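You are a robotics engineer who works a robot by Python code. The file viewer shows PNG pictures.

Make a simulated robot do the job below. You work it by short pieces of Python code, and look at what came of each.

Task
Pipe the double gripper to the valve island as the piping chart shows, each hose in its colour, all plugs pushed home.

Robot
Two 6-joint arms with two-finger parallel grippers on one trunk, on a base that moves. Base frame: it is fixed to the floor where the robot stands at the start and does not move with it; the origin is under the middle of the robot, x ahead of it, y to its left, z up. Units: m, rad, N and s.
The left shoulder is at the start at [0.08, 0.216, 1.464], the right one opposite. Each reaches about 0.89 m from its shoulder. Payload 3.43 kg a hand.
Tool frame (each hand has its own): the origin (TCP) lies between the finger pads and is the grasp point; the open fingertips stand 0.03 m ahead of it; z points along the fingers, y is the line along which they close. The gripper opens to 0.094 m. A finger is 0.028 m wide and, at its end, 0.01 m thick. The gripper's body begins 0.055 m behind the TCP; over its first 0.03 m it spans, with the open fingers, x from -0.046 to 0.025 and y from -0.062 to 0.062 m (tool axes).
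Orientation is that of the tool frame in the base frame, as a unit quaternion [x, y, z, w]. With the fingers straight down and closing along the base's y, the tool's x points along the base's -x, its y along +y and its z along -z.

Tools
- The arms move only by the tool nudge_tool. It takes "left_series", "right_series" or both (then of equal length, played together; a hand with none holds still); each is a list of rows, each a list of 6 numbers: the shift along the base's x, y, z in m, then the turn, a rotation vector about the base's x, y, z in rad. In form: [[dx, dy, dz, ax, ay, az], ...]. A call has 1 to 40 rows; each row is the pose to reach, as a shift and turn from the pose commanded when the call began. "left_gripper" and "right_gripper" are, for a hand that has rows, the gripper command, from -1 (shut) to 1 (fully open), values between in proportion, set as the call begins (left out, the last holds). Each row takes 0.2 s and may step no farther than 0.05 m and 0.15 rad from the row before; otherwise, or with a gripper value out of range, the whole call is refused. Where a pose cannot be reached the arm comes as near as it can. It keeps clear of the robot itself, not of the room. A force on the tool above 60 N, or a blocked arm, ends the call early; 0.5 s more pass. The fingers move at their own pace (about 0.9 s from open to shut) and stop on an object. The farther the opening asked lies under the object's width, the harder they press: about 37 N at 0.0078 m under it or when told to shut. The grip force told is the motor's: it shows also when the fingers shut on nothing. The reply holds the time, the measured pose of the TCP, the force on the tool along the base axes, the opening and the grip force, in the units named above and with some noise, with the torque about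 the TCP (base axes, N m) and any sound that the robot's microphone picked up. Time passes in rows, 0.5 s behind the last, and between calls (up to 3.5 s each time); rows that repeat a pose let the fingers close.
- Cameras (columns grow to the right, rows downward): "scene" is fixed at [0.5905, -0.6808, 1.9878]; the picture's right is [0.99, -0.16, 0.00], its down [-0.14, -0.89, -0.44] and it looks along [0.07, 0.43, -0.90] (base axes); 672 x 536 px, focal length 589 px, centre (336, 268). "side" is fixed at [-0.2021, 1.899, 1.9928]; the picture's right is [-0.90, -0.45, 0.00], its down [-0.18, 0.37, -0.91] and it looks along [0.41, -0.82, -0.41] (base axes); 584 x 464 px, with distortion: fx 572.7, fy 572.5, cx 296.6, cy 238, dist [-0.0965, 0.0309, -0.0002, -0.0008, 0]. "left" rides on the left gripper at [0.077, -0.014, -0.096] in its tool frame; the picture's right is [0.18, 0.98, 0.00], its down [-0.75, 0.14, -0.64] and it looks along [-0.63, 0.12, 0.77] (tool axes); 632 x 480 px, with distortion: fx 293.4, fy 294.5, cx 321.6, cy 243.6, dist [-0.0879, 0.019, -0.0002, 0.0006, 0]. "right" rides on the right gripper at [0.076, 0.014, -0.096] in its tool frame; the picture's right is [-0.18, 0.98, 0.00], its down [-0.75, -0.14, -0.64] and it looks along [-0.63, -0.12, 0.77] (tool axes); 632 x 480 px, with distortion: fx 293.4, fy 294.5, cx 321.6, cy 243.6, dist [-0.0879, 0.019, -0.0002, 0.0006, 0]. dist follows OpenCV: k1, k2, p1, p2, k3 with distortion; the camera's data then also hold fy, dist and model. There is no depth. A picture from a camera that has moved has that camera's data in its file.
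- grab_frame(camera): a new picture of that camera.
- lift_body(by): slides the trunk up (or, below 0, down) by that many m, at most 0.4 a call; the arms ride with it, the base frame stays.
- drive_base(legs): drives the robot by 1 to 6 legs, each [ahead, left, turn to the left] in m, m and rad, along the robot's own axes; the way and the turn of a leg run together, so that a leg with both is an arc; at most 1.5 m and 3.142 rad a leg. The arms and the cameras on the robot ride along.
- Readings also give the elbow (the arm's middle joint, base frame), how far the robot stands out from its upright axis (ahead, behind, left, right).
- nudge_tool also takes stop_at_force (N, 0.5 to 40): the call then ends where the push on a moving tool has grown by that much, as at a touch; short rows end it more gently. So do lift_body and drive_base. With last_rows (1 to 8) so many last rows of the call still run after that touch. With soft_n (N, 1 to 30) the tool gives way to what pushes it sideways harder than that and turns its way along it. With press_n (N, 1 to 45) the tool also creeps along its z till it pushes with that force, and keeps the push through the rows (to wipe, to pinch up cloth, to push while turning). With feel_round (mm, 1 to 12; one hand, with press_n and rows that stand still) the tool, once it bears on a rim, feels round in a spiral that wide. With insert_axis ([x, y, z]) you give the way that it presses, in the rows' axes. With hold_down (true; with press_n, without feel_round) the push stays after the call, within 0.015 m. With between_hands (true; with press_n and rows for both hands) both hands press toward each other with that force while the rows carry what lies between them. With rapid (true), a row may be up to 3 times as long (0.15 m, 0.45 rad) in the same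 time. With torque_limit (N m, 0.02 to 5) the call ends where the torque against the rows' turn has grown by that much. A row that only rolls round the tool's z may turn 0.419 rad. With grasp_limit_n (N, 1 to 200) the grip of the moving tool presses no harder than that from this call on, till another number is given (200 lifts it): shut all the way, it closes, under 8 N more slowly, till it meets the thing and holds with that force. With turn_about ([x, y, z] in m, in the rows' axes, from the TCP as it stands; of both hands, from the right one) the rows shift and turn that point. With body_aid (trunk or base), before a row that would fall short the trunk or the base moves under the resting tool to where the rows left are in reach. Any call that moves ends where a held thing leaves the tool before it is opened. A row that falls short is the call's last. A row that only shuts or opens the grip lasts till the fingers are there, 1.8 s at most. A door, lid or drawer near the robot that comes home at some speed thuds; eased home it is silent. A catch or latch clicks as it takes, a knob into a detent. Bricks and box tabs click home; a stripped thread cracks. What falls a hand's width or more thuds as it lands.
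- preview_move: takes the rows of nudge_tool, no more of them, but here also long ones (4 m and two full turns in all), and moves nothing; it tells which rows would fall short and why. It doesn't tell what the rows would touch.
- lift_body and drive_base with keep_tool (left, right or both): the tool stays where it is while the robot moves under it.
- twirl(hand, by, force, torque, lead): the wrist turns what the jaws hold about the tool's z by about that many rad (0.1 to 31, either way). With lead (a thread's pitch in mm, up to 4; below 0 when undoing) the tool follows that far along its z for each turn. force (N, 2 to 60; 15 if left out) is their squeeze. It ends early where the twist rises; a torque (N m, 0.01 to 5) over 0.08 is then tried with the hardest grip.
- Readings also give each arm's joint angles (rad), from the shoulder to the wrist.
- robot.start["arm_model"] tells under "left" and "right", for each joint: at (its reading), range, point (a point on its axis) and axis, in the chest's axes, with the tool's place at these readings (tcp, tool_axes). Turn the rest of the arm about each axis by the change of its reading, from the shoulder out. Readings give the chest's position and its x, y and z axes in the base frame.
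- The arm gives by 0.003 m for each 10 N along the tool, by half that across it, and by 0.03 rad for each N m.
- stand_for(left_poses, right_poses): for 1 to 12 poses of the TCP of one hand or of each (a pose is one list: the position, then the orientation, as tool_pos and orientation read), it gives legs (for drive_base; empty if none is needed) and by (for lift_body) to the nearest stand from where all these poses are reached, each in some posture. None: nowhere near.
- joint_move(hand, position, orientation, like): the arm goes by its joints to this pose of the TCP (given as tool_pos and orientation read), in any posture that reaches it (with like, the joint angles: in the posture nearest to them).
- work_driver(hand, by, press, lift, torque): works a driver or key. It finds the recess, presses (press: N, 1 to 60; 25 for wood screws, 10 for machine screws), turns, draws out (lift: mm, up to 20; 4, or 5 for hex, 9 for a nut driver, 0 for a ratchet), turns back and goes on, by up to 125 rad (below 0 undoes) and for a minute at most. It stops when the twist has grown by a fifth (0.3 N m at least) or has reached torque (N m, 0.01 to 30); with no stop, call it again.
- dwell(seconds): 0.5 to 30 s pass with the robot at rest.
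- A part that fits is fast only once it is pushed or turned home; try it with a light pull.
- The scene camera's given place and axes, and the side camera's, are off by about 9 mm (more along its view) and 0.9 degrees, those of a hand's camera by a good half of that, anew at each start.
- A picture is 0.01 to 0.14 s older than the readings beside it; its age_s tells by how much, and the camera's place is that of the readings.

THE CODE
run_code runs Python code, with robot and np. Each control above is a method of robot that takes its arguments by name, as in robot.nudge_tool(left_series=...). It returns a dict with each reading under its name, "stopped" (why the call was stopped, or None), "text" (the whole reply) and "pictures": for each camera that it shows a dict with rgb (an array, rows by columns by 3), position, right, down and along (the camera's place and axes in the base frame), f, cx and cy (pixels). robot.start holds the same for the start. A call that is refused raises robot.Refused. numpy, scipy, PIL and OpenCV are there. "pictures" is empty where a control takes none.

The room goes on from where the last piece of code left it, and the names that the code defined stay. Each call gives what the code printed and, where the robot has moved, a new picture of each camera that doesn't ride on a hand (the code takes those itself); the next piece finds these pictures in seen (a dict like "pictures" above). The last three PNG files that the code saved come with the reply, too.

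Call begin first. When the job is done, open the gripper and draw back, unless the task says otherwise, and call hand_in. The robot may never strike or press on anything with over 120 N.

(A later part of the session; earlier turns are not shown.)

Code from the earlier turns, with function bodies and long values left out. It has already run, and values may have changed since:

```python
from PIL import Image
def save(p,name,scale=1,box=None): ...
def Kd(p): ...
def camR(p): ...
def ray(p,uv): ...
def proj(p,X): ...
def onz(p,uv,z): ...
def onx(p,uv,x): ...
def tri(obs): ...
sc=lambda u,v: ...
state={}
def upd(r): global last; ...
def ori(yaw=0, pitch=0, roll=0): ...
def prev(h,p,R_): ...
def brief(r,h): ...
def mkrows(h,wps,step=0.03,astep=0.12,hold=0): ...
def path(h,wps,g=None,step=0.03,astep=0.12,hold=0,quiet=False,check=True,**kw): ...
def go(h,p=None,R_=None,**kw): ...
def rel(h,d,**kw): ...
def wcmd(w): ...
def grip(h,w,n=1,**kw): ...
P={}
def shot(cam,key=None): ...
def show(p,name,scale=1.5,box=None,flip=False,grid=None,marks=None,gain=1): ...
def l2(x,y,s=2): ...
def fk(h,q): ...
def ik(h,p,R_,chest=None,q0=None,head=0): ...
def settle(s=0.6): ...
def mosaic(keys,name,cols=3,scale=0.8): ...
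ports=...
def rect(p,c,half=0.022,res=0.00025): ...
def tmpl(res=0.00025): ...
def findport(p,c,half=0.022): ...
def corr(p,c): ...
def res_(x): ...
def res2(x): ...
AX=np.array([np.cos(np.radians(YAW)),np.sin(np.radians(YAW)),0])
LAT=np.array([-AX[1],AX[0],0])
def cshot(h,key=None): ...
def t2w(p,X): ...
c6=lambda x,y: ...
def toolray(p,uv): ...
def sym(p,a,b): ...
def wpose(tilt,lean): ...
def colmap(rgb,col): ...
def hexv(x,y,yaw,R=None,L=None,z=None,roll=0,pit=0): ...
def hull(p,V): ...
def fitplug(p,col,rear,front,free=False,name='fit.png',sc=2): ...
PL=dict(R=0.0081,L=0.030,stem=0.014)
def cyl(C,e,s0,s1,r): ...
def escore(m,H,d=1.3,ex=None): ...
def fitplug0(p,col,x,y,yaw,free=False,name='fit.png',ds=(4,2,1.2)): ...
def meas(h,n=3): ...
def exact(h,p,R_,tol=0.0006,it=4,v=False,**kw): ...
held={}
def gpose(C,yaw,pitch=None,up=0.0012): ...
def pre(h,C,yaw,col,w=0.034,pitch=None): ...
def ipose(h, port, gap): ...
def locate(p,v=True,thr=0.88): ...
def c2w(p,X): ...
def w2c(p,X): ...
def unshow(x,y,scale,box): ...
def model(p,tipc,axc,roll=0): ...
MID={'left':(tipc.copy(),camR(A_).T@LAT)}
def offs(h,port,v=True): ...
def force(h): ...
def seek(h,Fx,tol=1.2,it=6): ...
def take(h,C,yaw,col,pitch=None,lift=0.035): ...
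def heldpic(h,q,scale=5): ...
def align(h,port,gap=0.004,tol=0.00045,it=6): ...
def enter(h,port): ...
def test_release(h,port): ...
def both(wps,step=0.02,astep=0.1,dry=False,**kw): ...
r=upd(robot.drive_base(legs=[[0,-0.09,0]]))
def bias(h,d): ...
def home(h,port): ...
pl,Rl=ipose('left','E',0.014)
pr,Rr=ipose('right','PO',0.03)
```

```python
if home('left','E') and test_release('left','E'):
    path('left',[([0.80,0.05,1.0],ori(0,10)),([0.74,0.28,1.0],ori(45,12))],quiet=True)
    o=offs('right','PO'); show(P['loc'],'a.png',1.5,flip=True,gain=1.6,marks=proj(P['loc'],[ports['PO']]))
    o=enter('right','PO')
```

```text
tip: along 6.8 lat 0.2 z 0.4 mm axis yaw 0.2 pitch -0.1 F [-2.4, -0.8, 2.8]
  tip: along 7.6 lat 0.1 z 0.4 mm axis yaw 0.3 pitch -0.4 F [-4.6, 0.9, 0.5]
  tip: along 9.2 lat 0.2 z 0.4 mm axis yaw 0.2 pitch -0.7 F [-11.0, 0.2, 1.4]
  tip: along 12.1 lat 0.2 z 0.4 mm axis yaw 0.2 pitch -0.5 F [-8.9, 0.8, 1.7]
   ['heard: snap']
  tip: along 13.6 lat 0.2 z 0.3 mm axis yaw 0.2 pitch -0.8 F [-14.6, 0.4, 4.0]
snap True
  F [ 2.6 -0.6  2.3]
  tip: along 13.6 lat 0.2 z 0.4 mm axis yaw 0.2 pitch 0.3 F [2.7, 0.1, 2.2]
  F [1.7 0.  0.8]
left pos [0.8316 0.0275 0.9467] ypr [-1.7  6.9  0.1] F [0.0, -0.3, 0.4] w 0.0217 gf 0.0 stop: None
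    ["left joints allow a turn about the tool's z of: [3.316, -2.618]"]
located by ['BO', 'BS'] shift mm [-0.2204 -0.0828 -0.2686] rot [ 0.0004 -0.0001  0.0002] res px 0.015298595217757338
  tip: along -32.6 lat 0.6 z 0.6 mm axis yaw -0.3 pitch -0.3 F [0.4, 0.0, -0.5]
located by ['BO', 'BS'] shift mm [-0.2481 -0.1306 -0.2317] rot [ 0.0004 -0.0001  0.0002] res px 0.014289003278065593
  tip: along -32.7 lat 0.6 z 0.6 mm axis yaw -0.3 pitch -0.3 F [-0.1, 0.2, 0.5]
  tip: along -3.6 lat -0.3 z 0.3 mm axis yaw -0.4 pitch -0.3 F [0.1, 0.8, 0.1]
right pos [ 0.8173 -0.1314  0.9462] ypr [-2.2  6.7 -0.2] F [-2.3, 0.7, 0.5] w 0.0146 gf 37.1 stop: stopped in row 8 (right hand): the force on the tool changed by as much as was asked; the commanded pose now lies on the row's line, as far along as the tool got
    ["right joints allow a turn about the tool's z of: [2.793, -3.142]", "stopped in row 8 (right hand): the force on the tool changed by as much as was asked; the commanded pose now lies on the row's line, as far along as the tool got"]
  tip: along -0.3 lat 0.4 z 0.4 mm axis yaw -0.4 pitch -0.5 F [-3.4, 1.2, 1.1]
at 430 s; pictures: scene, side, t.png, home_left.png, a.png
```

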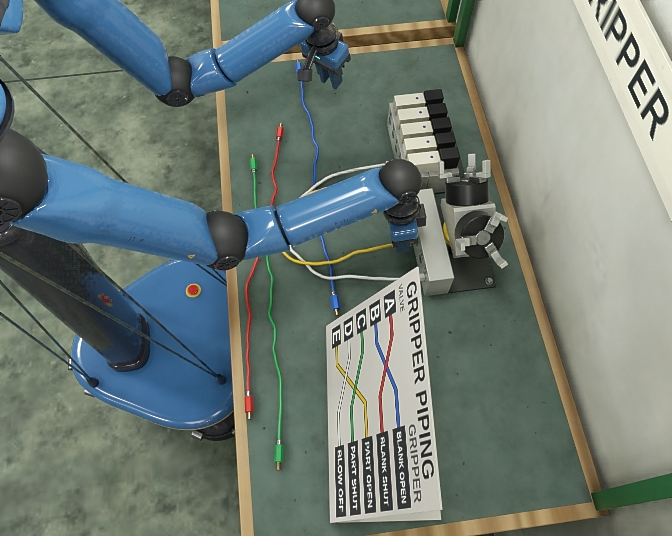

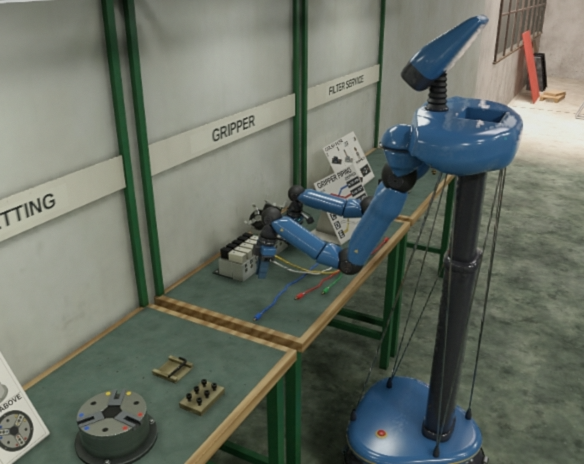

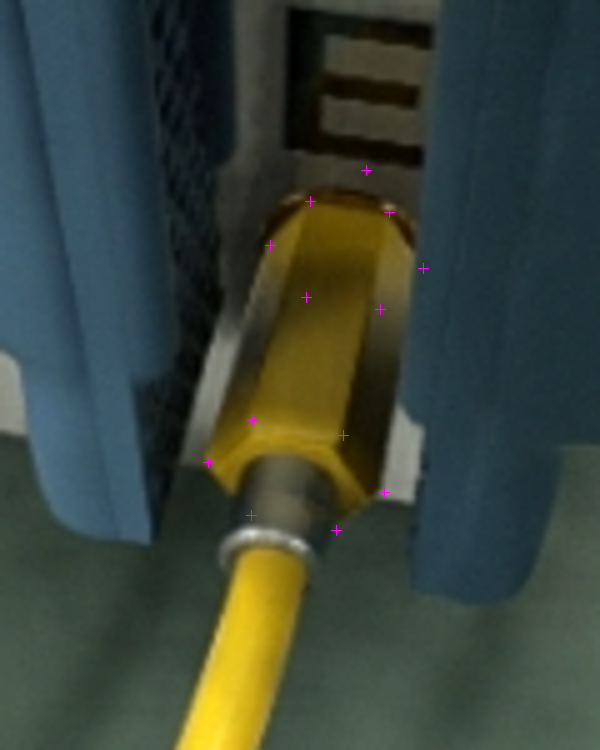

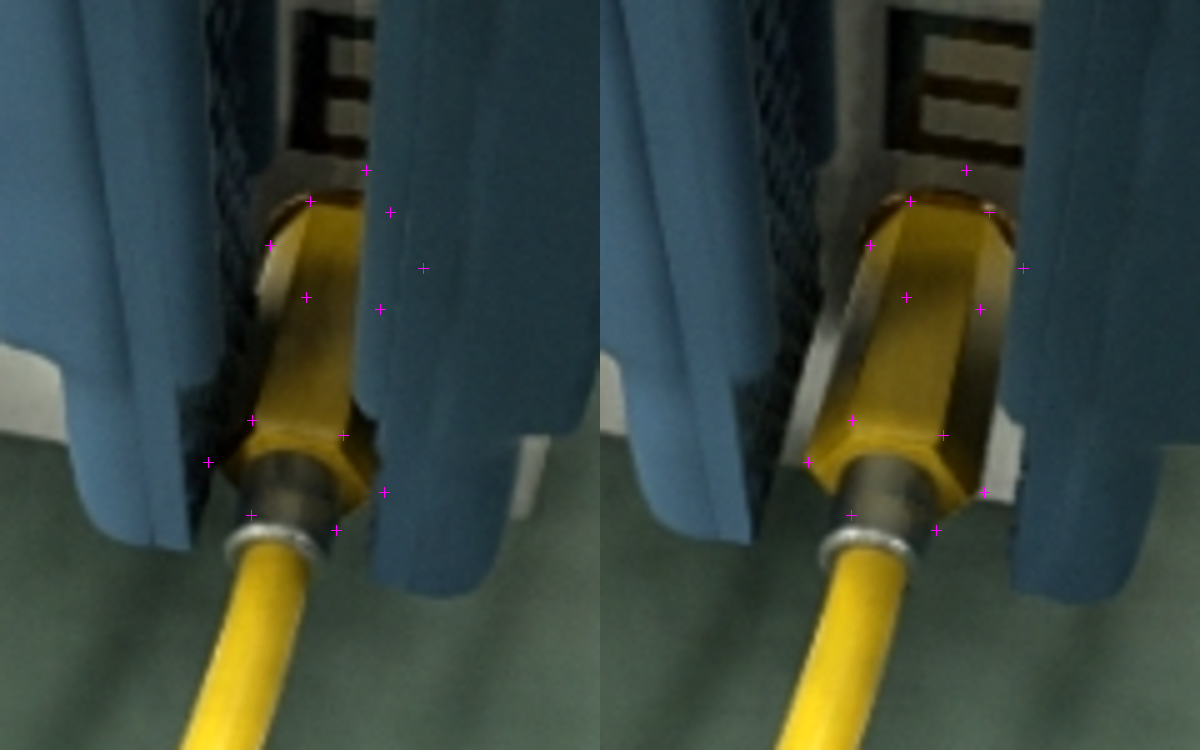

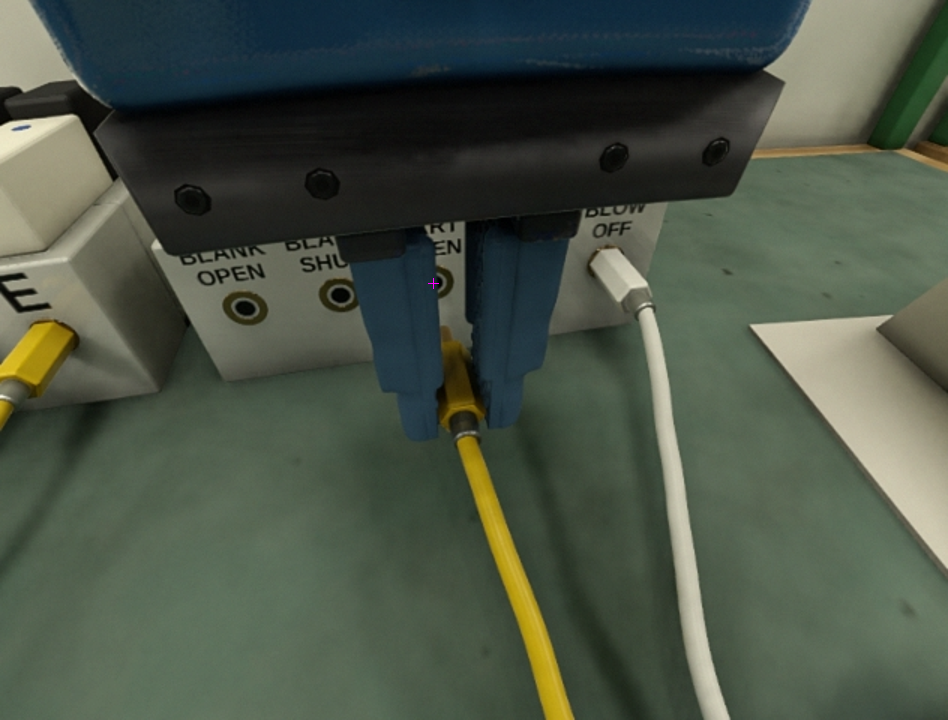

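```python
rel('right',-AX*0.006,step=0.002,quiet=True)
path('left',[([0.76,0.14,1.02],ori(-20,20)),([0.785,0.005,0.985],ori(-68,35))],g=1)
o=offs('right','PO'); q=locate(cshot('left')); c=proj(q,ports['PO'])[0]; bx=(int(c[0])-35,int(c[1])-35,int(c[0])+75,int(c[1])+30)
M=model(P['loc'],held['right']['tipc'],held['right']['axc'])
show(q,'a.png',10,bx,flip=True,gain=1.5,marks=proj(q,np.vstack([M[6:],[ports['PO']-AX*s_ for s_ in(0,0.01,0.02,0.06)]]))); Image.fromarray(heldpic('right',P['loc'])).save('b.png')
```

```text
left pos [0.785  0.0031 0.9881] ypr [-68.1  35.1   0.1] F [1.1, -0.4, 0.3] w 0.094 gf 0.1 stop: None
    ["left joints allow a turn about the tool's z of: [2.094, -3.84]"]
located by ['BO', 'BS'] shift mm [ 0.1571 -0.0487 -0.5082] rot [ 0.0003 -0.0003  0.0005] res px 0.026049670267241254
  tip: along -4.1 lat -0.0 z -0.6 mm axis yaw -0.4 pitch -0.6 F [0.2, 0.2, 0.6]
located by ['BO', 'BS'] shift mm [-0.254  -0.3893  0.3351] rot [-0.     -0.0009  0.0003] res px 0.028053809278787867
at 436 s; pictures: scene, side, a.png, t.png, b.png
```

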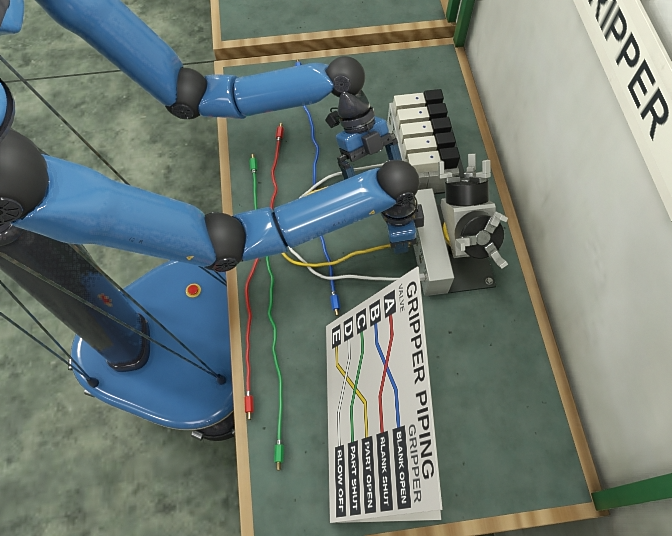

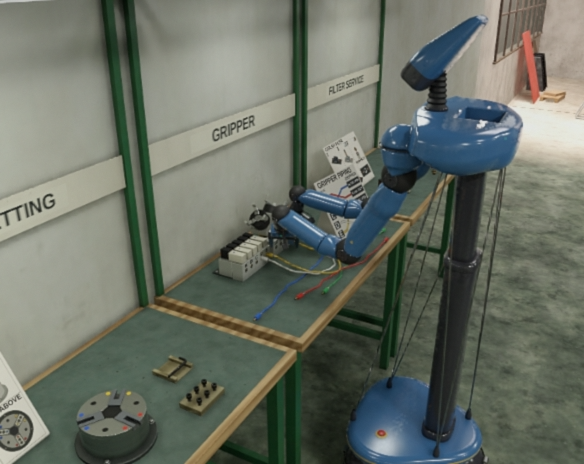

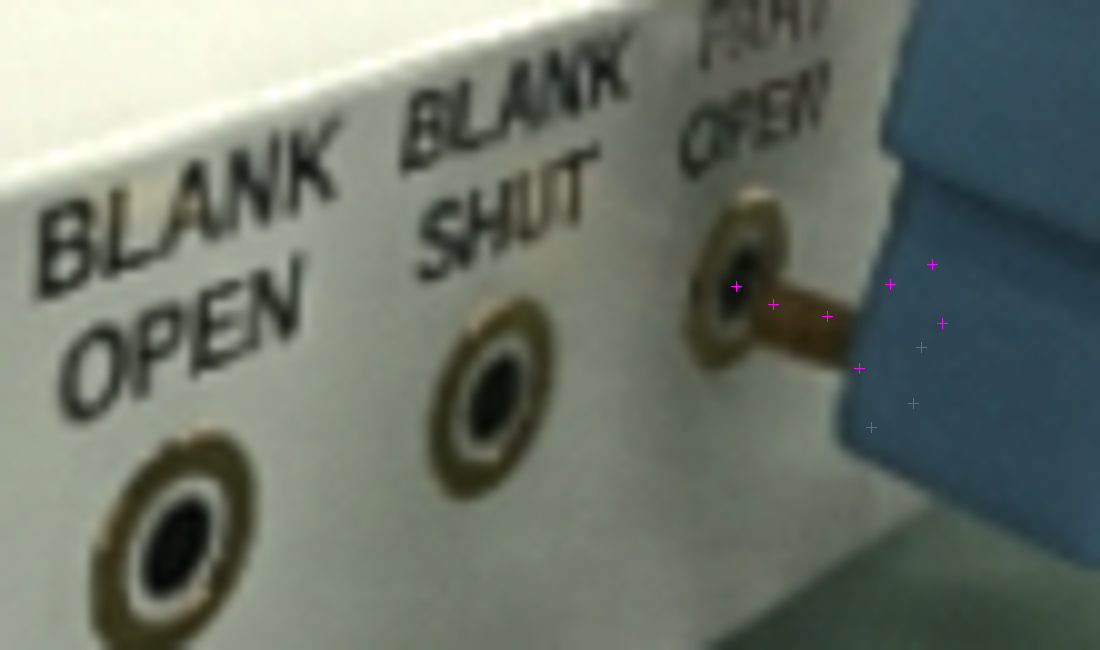

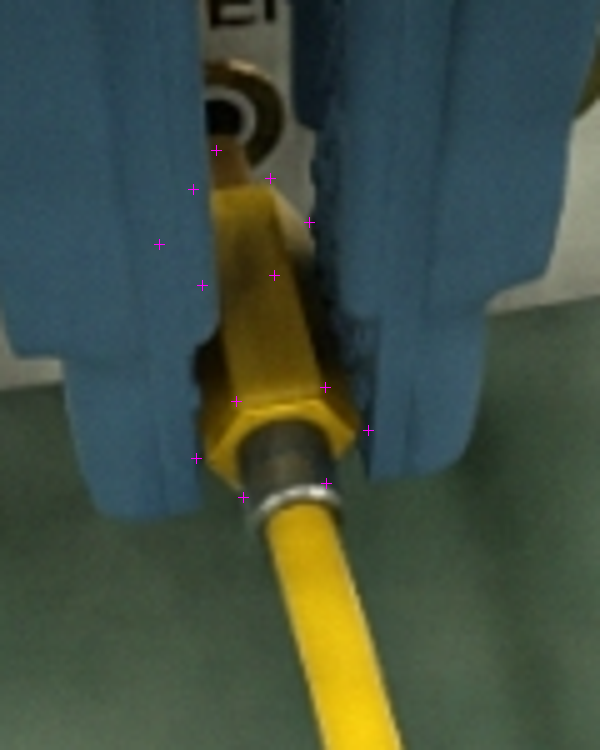

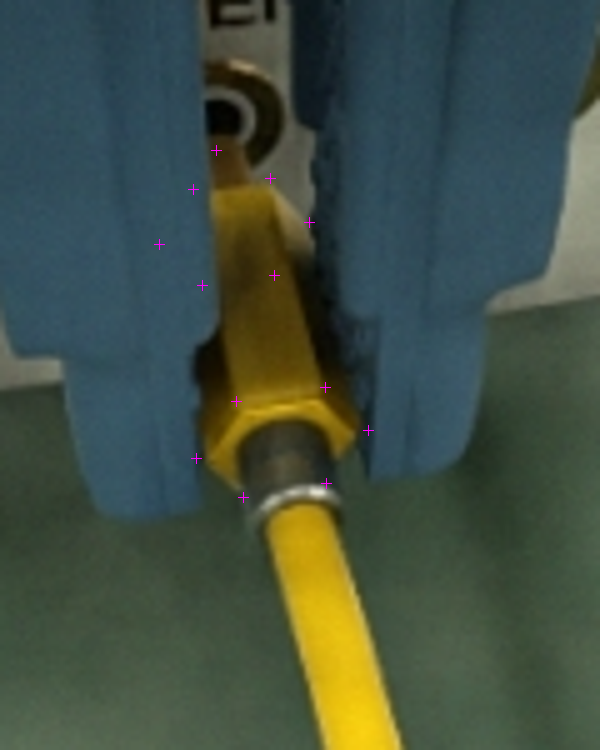

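```python
bias('right',-0.0011)
o=enter('right','PO')
if o[0]>0.002: 
    sn=home('right','PO')
    q=locate(cshot('left')); show(q,'a.png',10,bx,flip=True,gain=1.5)
    if sn: test_release('right','PO')
q=cshot('left'); show(q,'b.png',10,bx,flip=True,gain=1.5)
```

```text
located by ['BO', 'BS'] shift mm [ 0.1422 -0.0819 -0.4882] rot [ 0.0003 -0.0003  0.0007] res px 0.032826189353357904
  tip: along -3.2 lat -0.1 z -1.4 mm axis yaw -0.4 pitch -0.6 F [-0.1, -0.1, -0.1]
  tip: along -4.0 lat 0.0 z 0.3 mm axis yaw -0.4 pitch -0.6 F [0.5, -0.5, -1.0]
  tip: along 4.0 lat -0.0 z 0.9 mm axis yaw -0.3 pitch -0.7 F [-2.5, 1.8, -0.3]
  tip: along 6.9 lat 0.0 z 0.8 mm axis yaw -0.4 pitch -0.7 F [-4.1, 0.5, 1.7]
  tip: along 7.8 lat 0.0 z 0.9 mm axis yaw -0.6 pitch -0.6 F [-7.6, -1.3, 3.1]
  tip: along 9.1 lat 0.1 z 0.7 mm axis yaw -0.6 pitch -0.7 F [-10.7, -1.0, 2.7]
   ['heard: snap']
  tip: along 12.7 lat 0.0 z 0.7 mm axis yaw -0.5 pitch -0.8 F [-8.8, 1.1, 2.7]
  tip: along 13.3 lat 0.0 z 0.7 mm axis yaw -0.6 pitch -0.9 F [-15.5, -0.2, 4.1]
snap True
located by ['BO', 'BS'] shift mm [ 0.5128 -1.0708  0.1485] rot [ 0.0014 -0.0001  0.0015] res px 0.19422617281895782
  F [ 3.3 -1.   1.1]
  tip: along 13.4 lat 0.0 z 0.7 mm axis yaw -0.6 pitch -0.1 F [4.4, -0.5, 1.0]
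  F [-0.6 -0.8  1.1]
right pos [ 0.8314 -0.1331  0.948 ] ypr [-2.4  7.2  0. ] F [0.5, -0.1, 0.4] w 0.0217 gf 0.1 stop: None
    ["right joints allow a turn about the tool's z of: [2.793, -3.142]"]
at 465 s; pictures: scene, side, t.png, home_right.png, b.png
```

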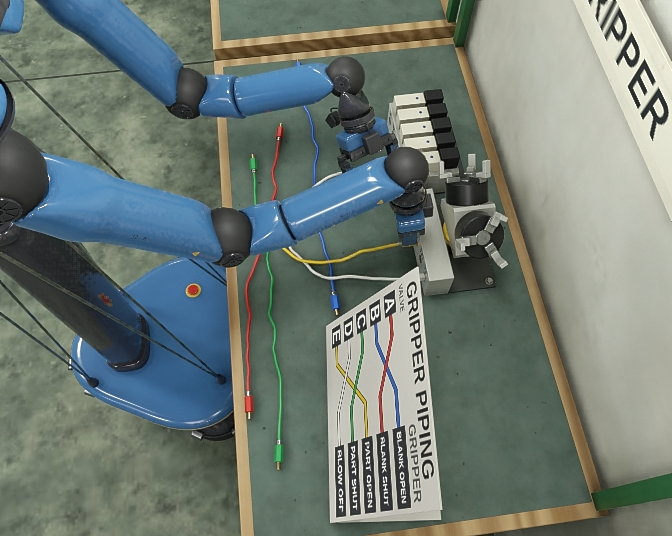

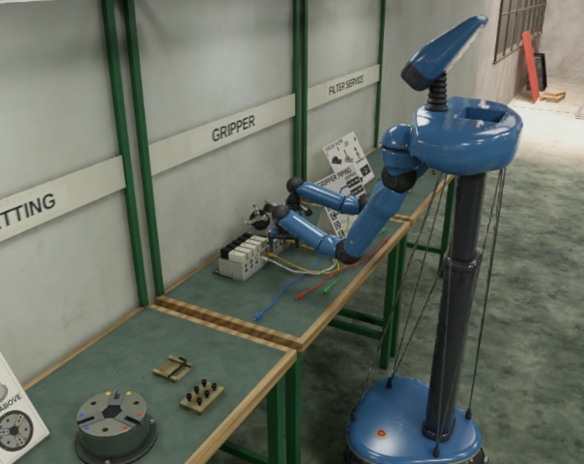

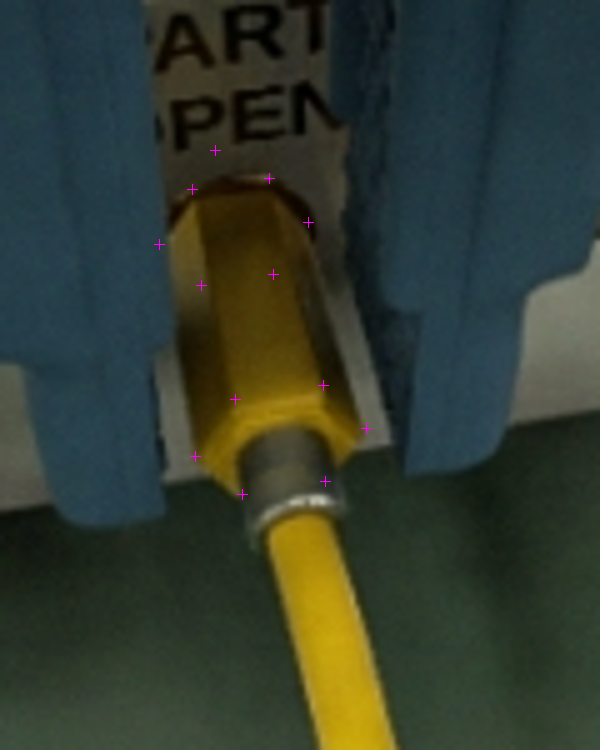

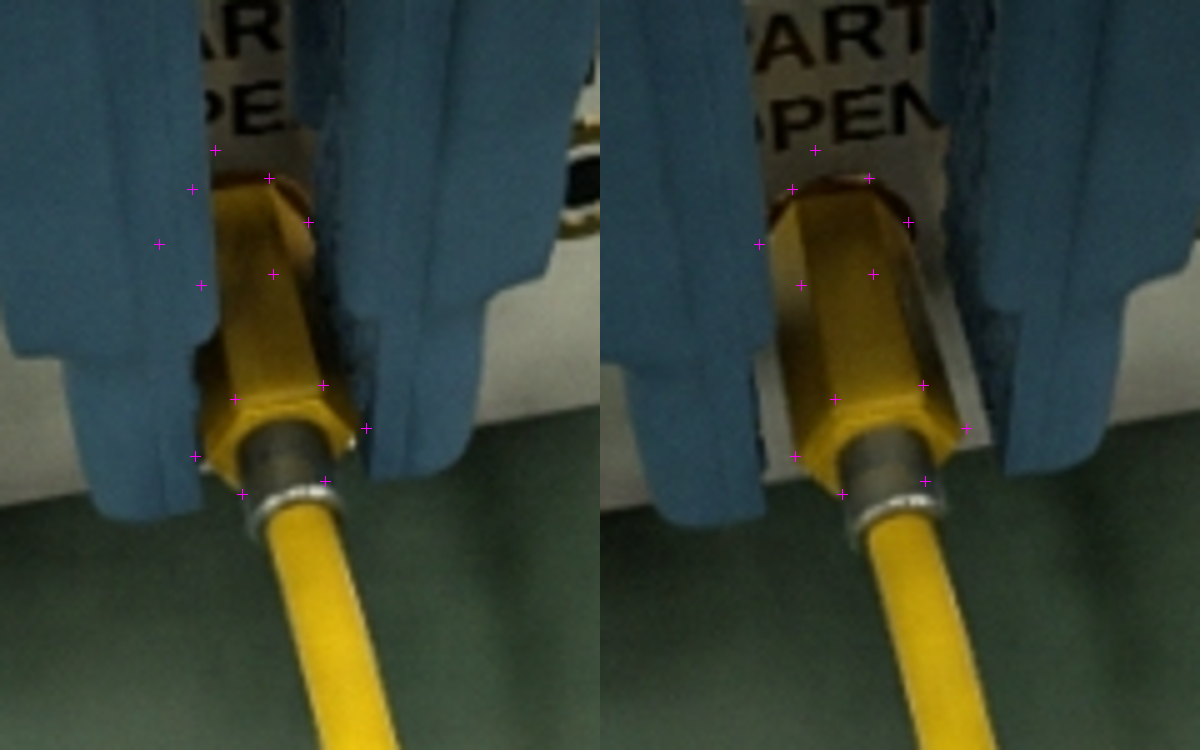

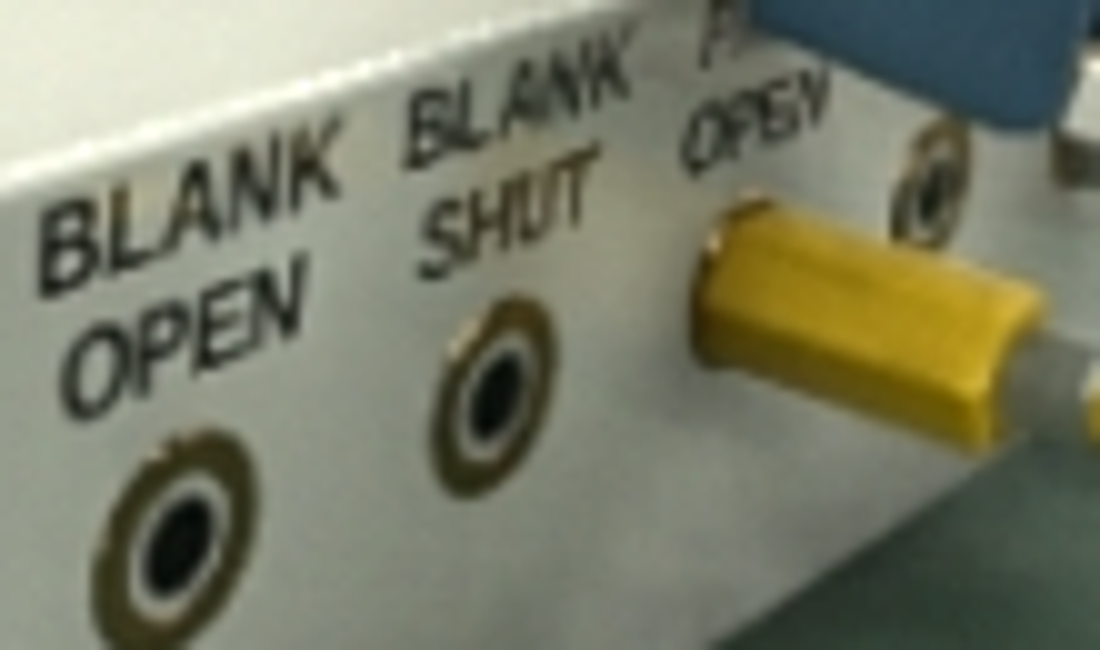

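```python
path('left',[([0.77,0.10,1.02],ori(-30,20)),([0.73,0.28,1.0],ori(30,12)),([0.68,0.385,0.965],ori(88,10))],g=wcmd(0.05),quiet=True)
path('right',[([0.80,-0.13,1.01],ori(0,12)),([0.69,-0.06,1.03],ori(-25,15))],g=wcmd(0.05),quiet=True)
settle(); cshot('left','a'); cshot('right','b'); show(P['b'],'b.png',1.5,flip=True,gain=1.5)
C,y_=fitplug0(P['a'],'blue',0.679,0.4145,88,ds=(10,6,3,1.5),name=None)
C,y_=pre('left',C,y_,'blue')
take('left',C,y_,'blue')
```

```text
blue plug [0.6794 0.4147 0.887 ] yaw 88.9 [] score 0.76
blue plug [0.6785 0.4132 0.887 ] yaw 89.0 [] score 0.75
at grasp err [0.7384 0.081  0.6174] F [-0.4, 0.5, 1.0]
blue plug [0.6795 0.4138 0.887 ] yaw 88.7 [] score 0.73
centring shift mm 0.4, turn deg -0.3
tip in tool [-0.0348  0.      0.0306]
left pos [0.6777 0.4037 0.9129] ypr [89.2  6.8  0. ] F [0.6, -0.1, -0.6] w 0.0145 gf 37.4 stop: None
    ["left joints allow a turn about the tool's z of: [4.014, -1.745]"]
left pos [0.677  0.403  0.9472] ypr [89.2  6.8  0. ] F [-0.1, -0.5, -0.1] w 0.0145 gf 37.4 stop: None
    ["left joints allow a turn about the tool's z of: [4.014, -1.745]"]
at 482 s; pictures: scene, side, pre.png, t.png, take_left.png
```

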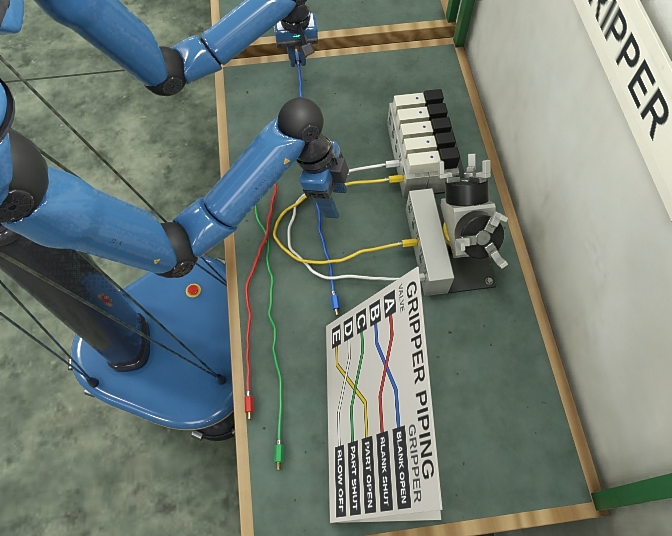

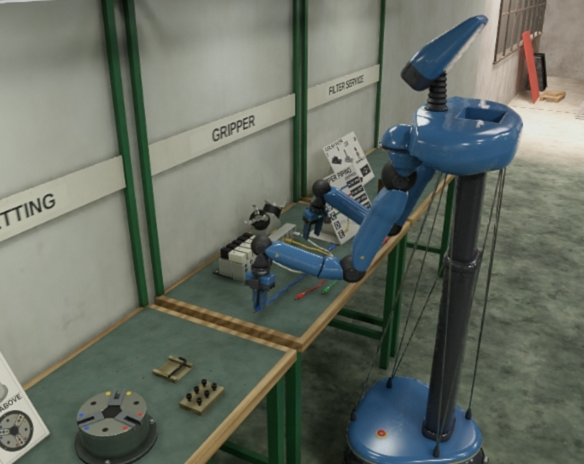

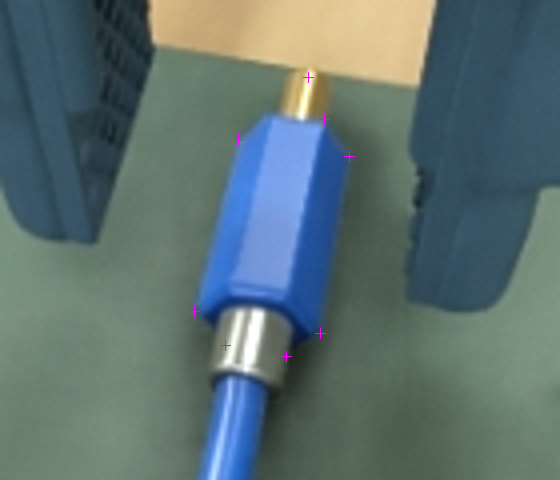

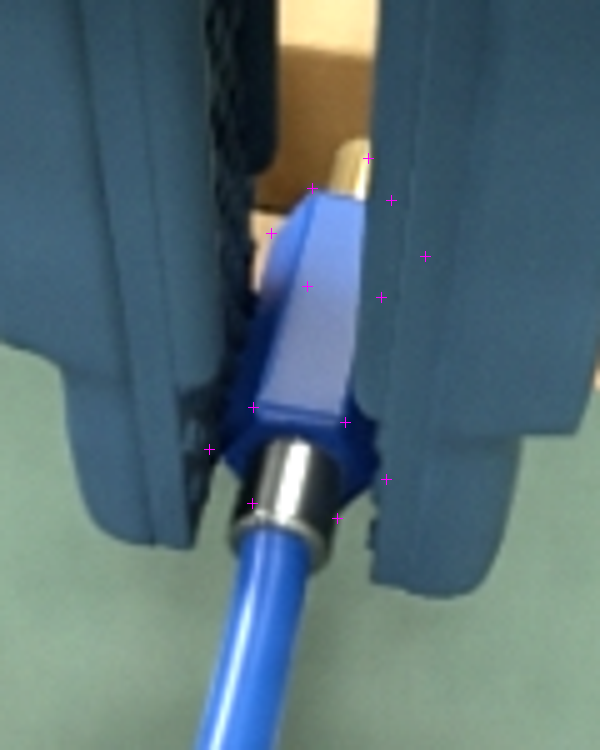

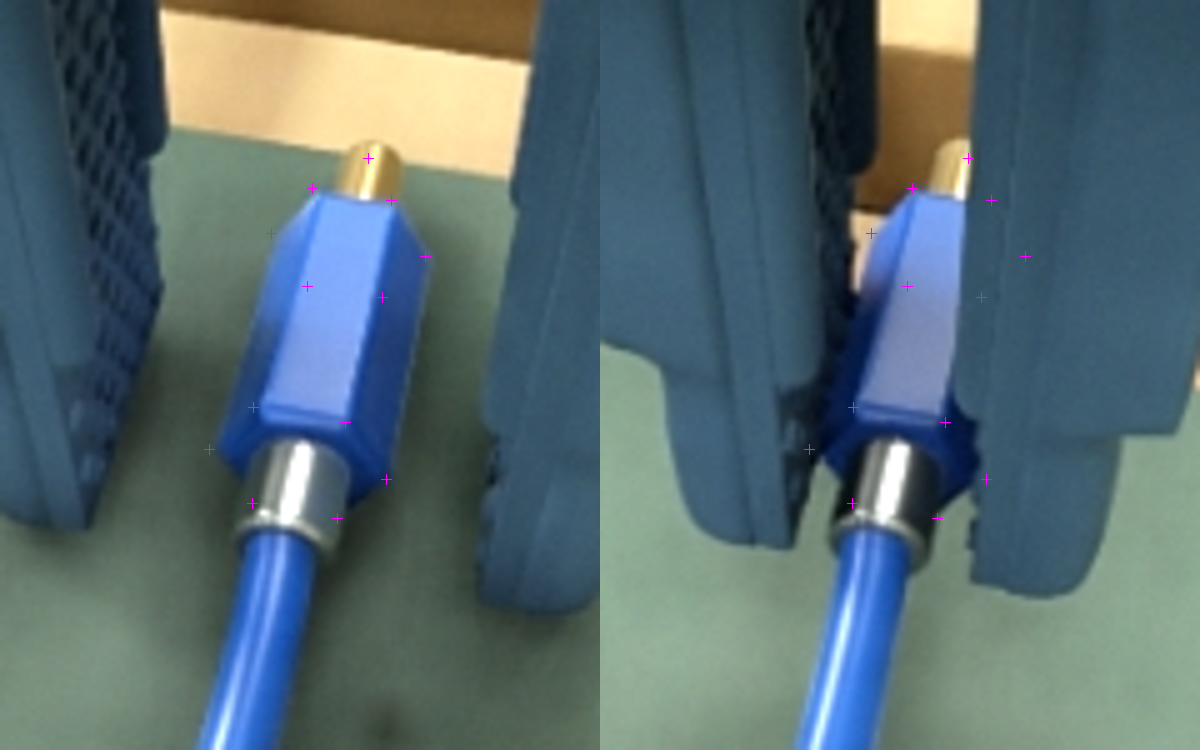

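```python
path('left',[([0.72,0.50,0.965],ori(85,15))],stop_at_force=3)
show(cshot('right'),'a.png',1.5,flip=True,gain=1.5)
if not last['stopped']: path('left',[([0.73,0.59,1.0],ori(85,28))],stop_at_force=3)
show(cshot('right'),'b.png',1.5,flip=True,gain=1.5)
```

```text
left pos [0.7216 0.4992 0.9665] ypr [84.8 15.1 -0.1] F [0.0, -0.7, -0.1] w 0.0145 gf 37.6 stop: None
    ["left joints allow a turn about the tool's z of: [3.84, -1.92]"]
left pos [0.7313 0.5898 0.9979] ypr [85.1 27.8 -0.2] F [0.1, 1.0, -0.8] w 0.0145 gf 37.3 stop: None
    ["left joints allow a turn about the tool's z of: [3.84, -2.094]"]
at 491 s; pictures: scene, side, a.png, b.png
```

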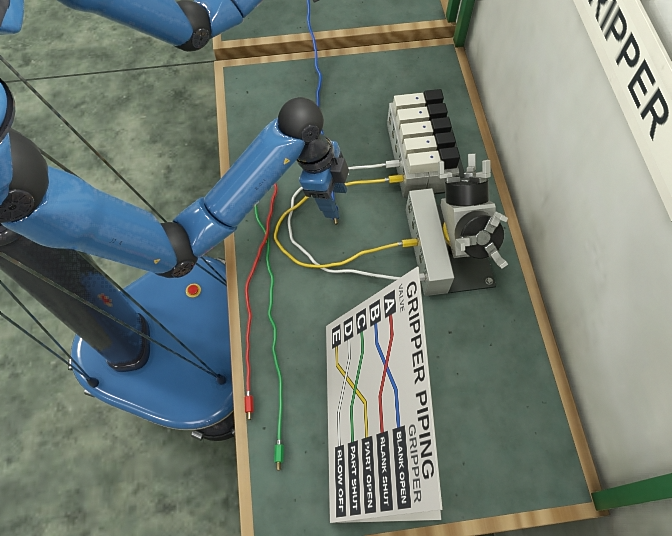

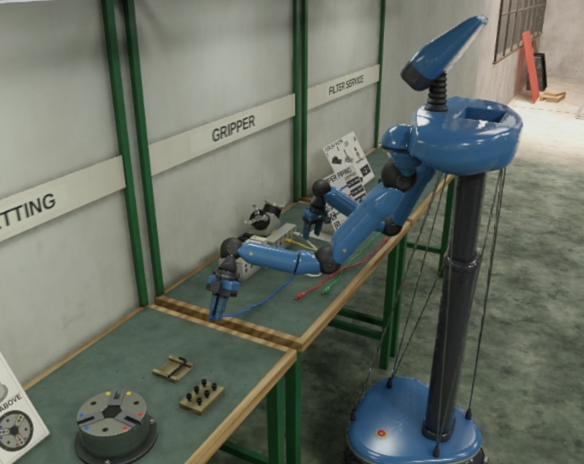

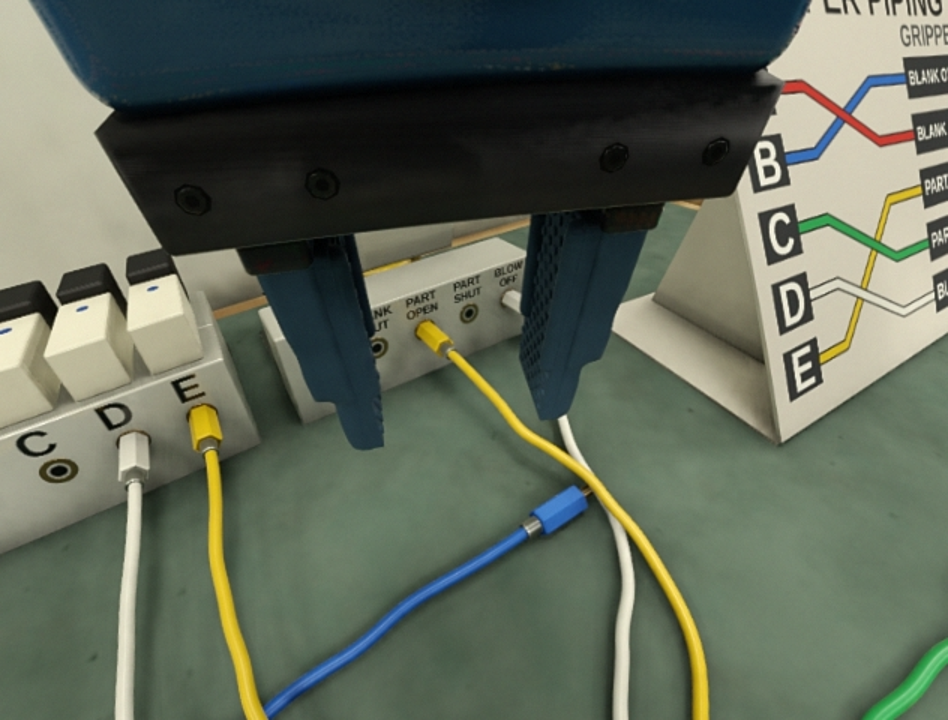

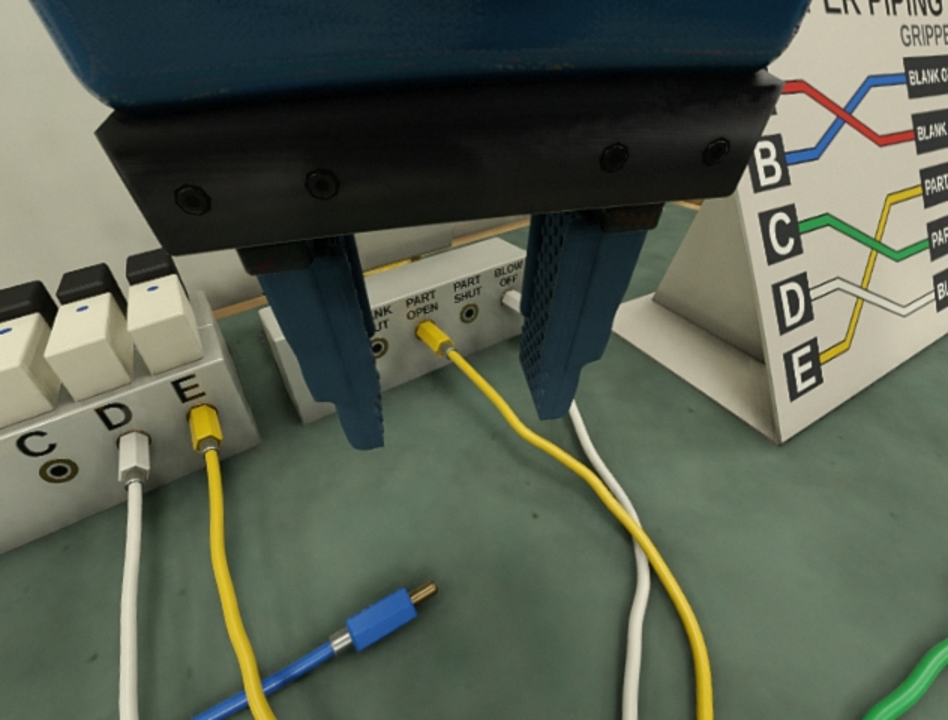

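```python
path('left',[([0.73,0.69,1.07],ori(88,42)),([0.73,0.715,1.095],ori(88,47))],stop_at_force=3)
go('right',[0.71,0.04,1.0],ori(-40,12),quiet=True)
r=upd(robot.drive_base(legs=[[0,0.09,0]],keep_tool='both')); print(r['stopped'],r['robot x, y, heading'])
go('right',[0.71,0.16,0.975],ori(-88,10),quiet=True); settle(); cshot('right','b')
show(P['b'],'b.png',2,flip=True,gain=1.5)
```

```text
left pos [0.7275 0.7159 1.0971] ypr [88.2 46.9  0.4] F [-0.2, -0.2, -0.3] w 0.0145 gf 36.6 stop: None
    ["left joints allow a turn about the tool's z of: [3.84, -2.094]"]
None [0.1821, 0.0915, -0.003]
at 504 s; pictures: scene, side, b.png
```

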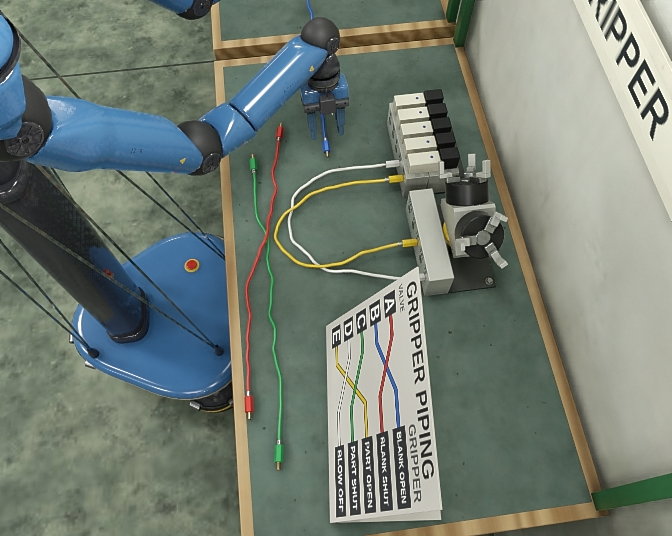

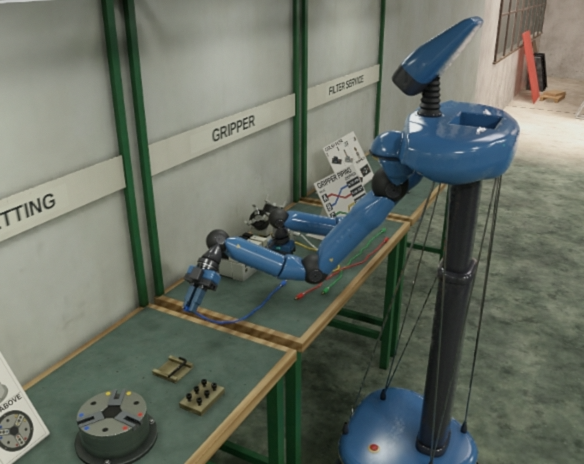

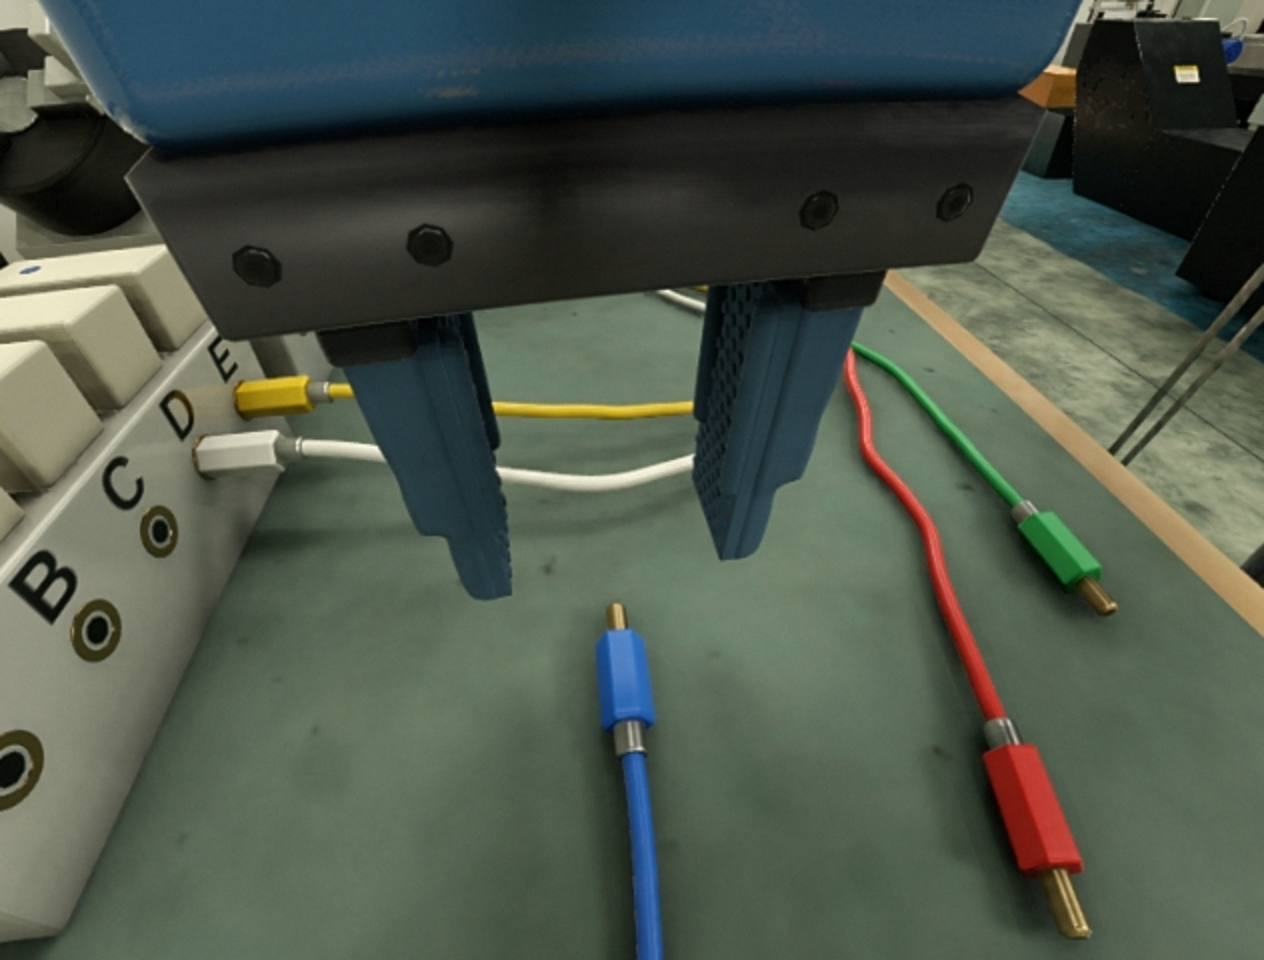

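```python
def take(h,C,yaw,col,pitch=None,lift=0.035):
    p,R_,e=gpose(C,yaw,pitch)
    settle(0.6); go(h,p+[0,0,0.010],R_,quiet=True,check=False,stop_at_force=3.5); settle(0.6)
    r=rel(h,p-state[h][0],step=0.002,stop_at_force=3.5,quiet=True)
    if r['stopped']: rel(h,[0,0,0.001],quiet=True)
    for it in range(2):
        settle(0.8); q=cshot(h,'gopen'+h); print('at grasp err',(state[h][0]-p)*1000,'F',last[h+'_wrist_force'])
        C2,y2=fitplug0(q,col,C[0],C[1],yaw,name=None,ds=(4,2,1.2))
        if np.linalg.norm(C2-C)>0.005 or abs(y2-yaw)>6: raise RuntimeError('fit differs')
        e=np.array([np.cos(np.radians(y2)),np.sin(np.radians(y2)),0]); cen=w2c(q,C2); axc=camR(q).T@e
        m0,n=MID[h]; out=(cen+axc*(PL['L']/2+PL['stem'])-m0)@axc-(0.001 if h=='left' else 0.002)*0
        print('stand-out vs reference mm %.1f'%(out*1000))
        if it==1 or out>(-0.0015 if h=='left' else -0.002): break
        rel(h,e*(out+0.0005),step=0.002,stop_at_force=3.5,quiet=True)
    print('centring shift mm %.1f, turn deg %.1f'%(((m0-cen)@n)*1000,np.degrees(axc@n)))
    cen=cen+n*((m0-cen)@n); axc=axc-n*(axc@n); axc/=np.linalg.norm(axc)
    tipc=cen+axc*(PL['L']/2+PL['stem'])
    p0,R0=state[h]; t=R0.inv().apply(c2w(q,tipc)-p0); ax=R0.inv().apply(camR(q)@axc); t[1]=0; ax[1]=0
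    held[h]=dict(tip=t,ax=ax/np.linalg.norm(ax),tipc=tipc,axc=axc); print('tip in tool',t)
    r=grip(h,0,n=5,grasp_limit_n=200); cshot(h,'g0'+h)
    if lift: rel(h,[0,0,lift],step=0.012,quiet=True); settle(0.5)
    cshot(h,'g1'+h)
    Image.fromarray(np.hstack([heldpic(h,P[k+h]) for k in('gopen','g1')])).save('take_%s.png'%h)
rel('left',[0,-0.012,0],quiet=True)
C,y_=fitplug(P['b'],'blue',(628,718),(620,642),name=None)
C,y_=pre('right',C,y_,'blue',w=0.032)
take('right',C,y_,'blue')
```

```text
blue plug [0.7068 0.1636 0.887 ] yaw -93.0 [] score 0.87
blue plug [0.7072 0.1659 0.887 ] yaw -92.9 [] score 0.84
at grasp err [-0.7735  2.0565 -0.5826] F [-1.0, 0.3, 0.8]
blue plug [0.7076 0.1639 0.887 ] yaw -92.8 [] score 0.77
stand-out vs reference mm 3.9
centring shift mm -2.2, turn deg 0.4
tip in tool [-0.0385  0.      0.0298]
right pos [0.7072 0.1773 0.9118] ypr [-93.1   6.7   0.1] F [0.3, 0.1, -0.5] w 0.0145 gf 37.4 stop: None
    ["right joints allow a turn about the tool's z of: [0.698, -5.236]"]
at 515 s; pictures: scene, side, pre.png, t.png, take_right.png
```

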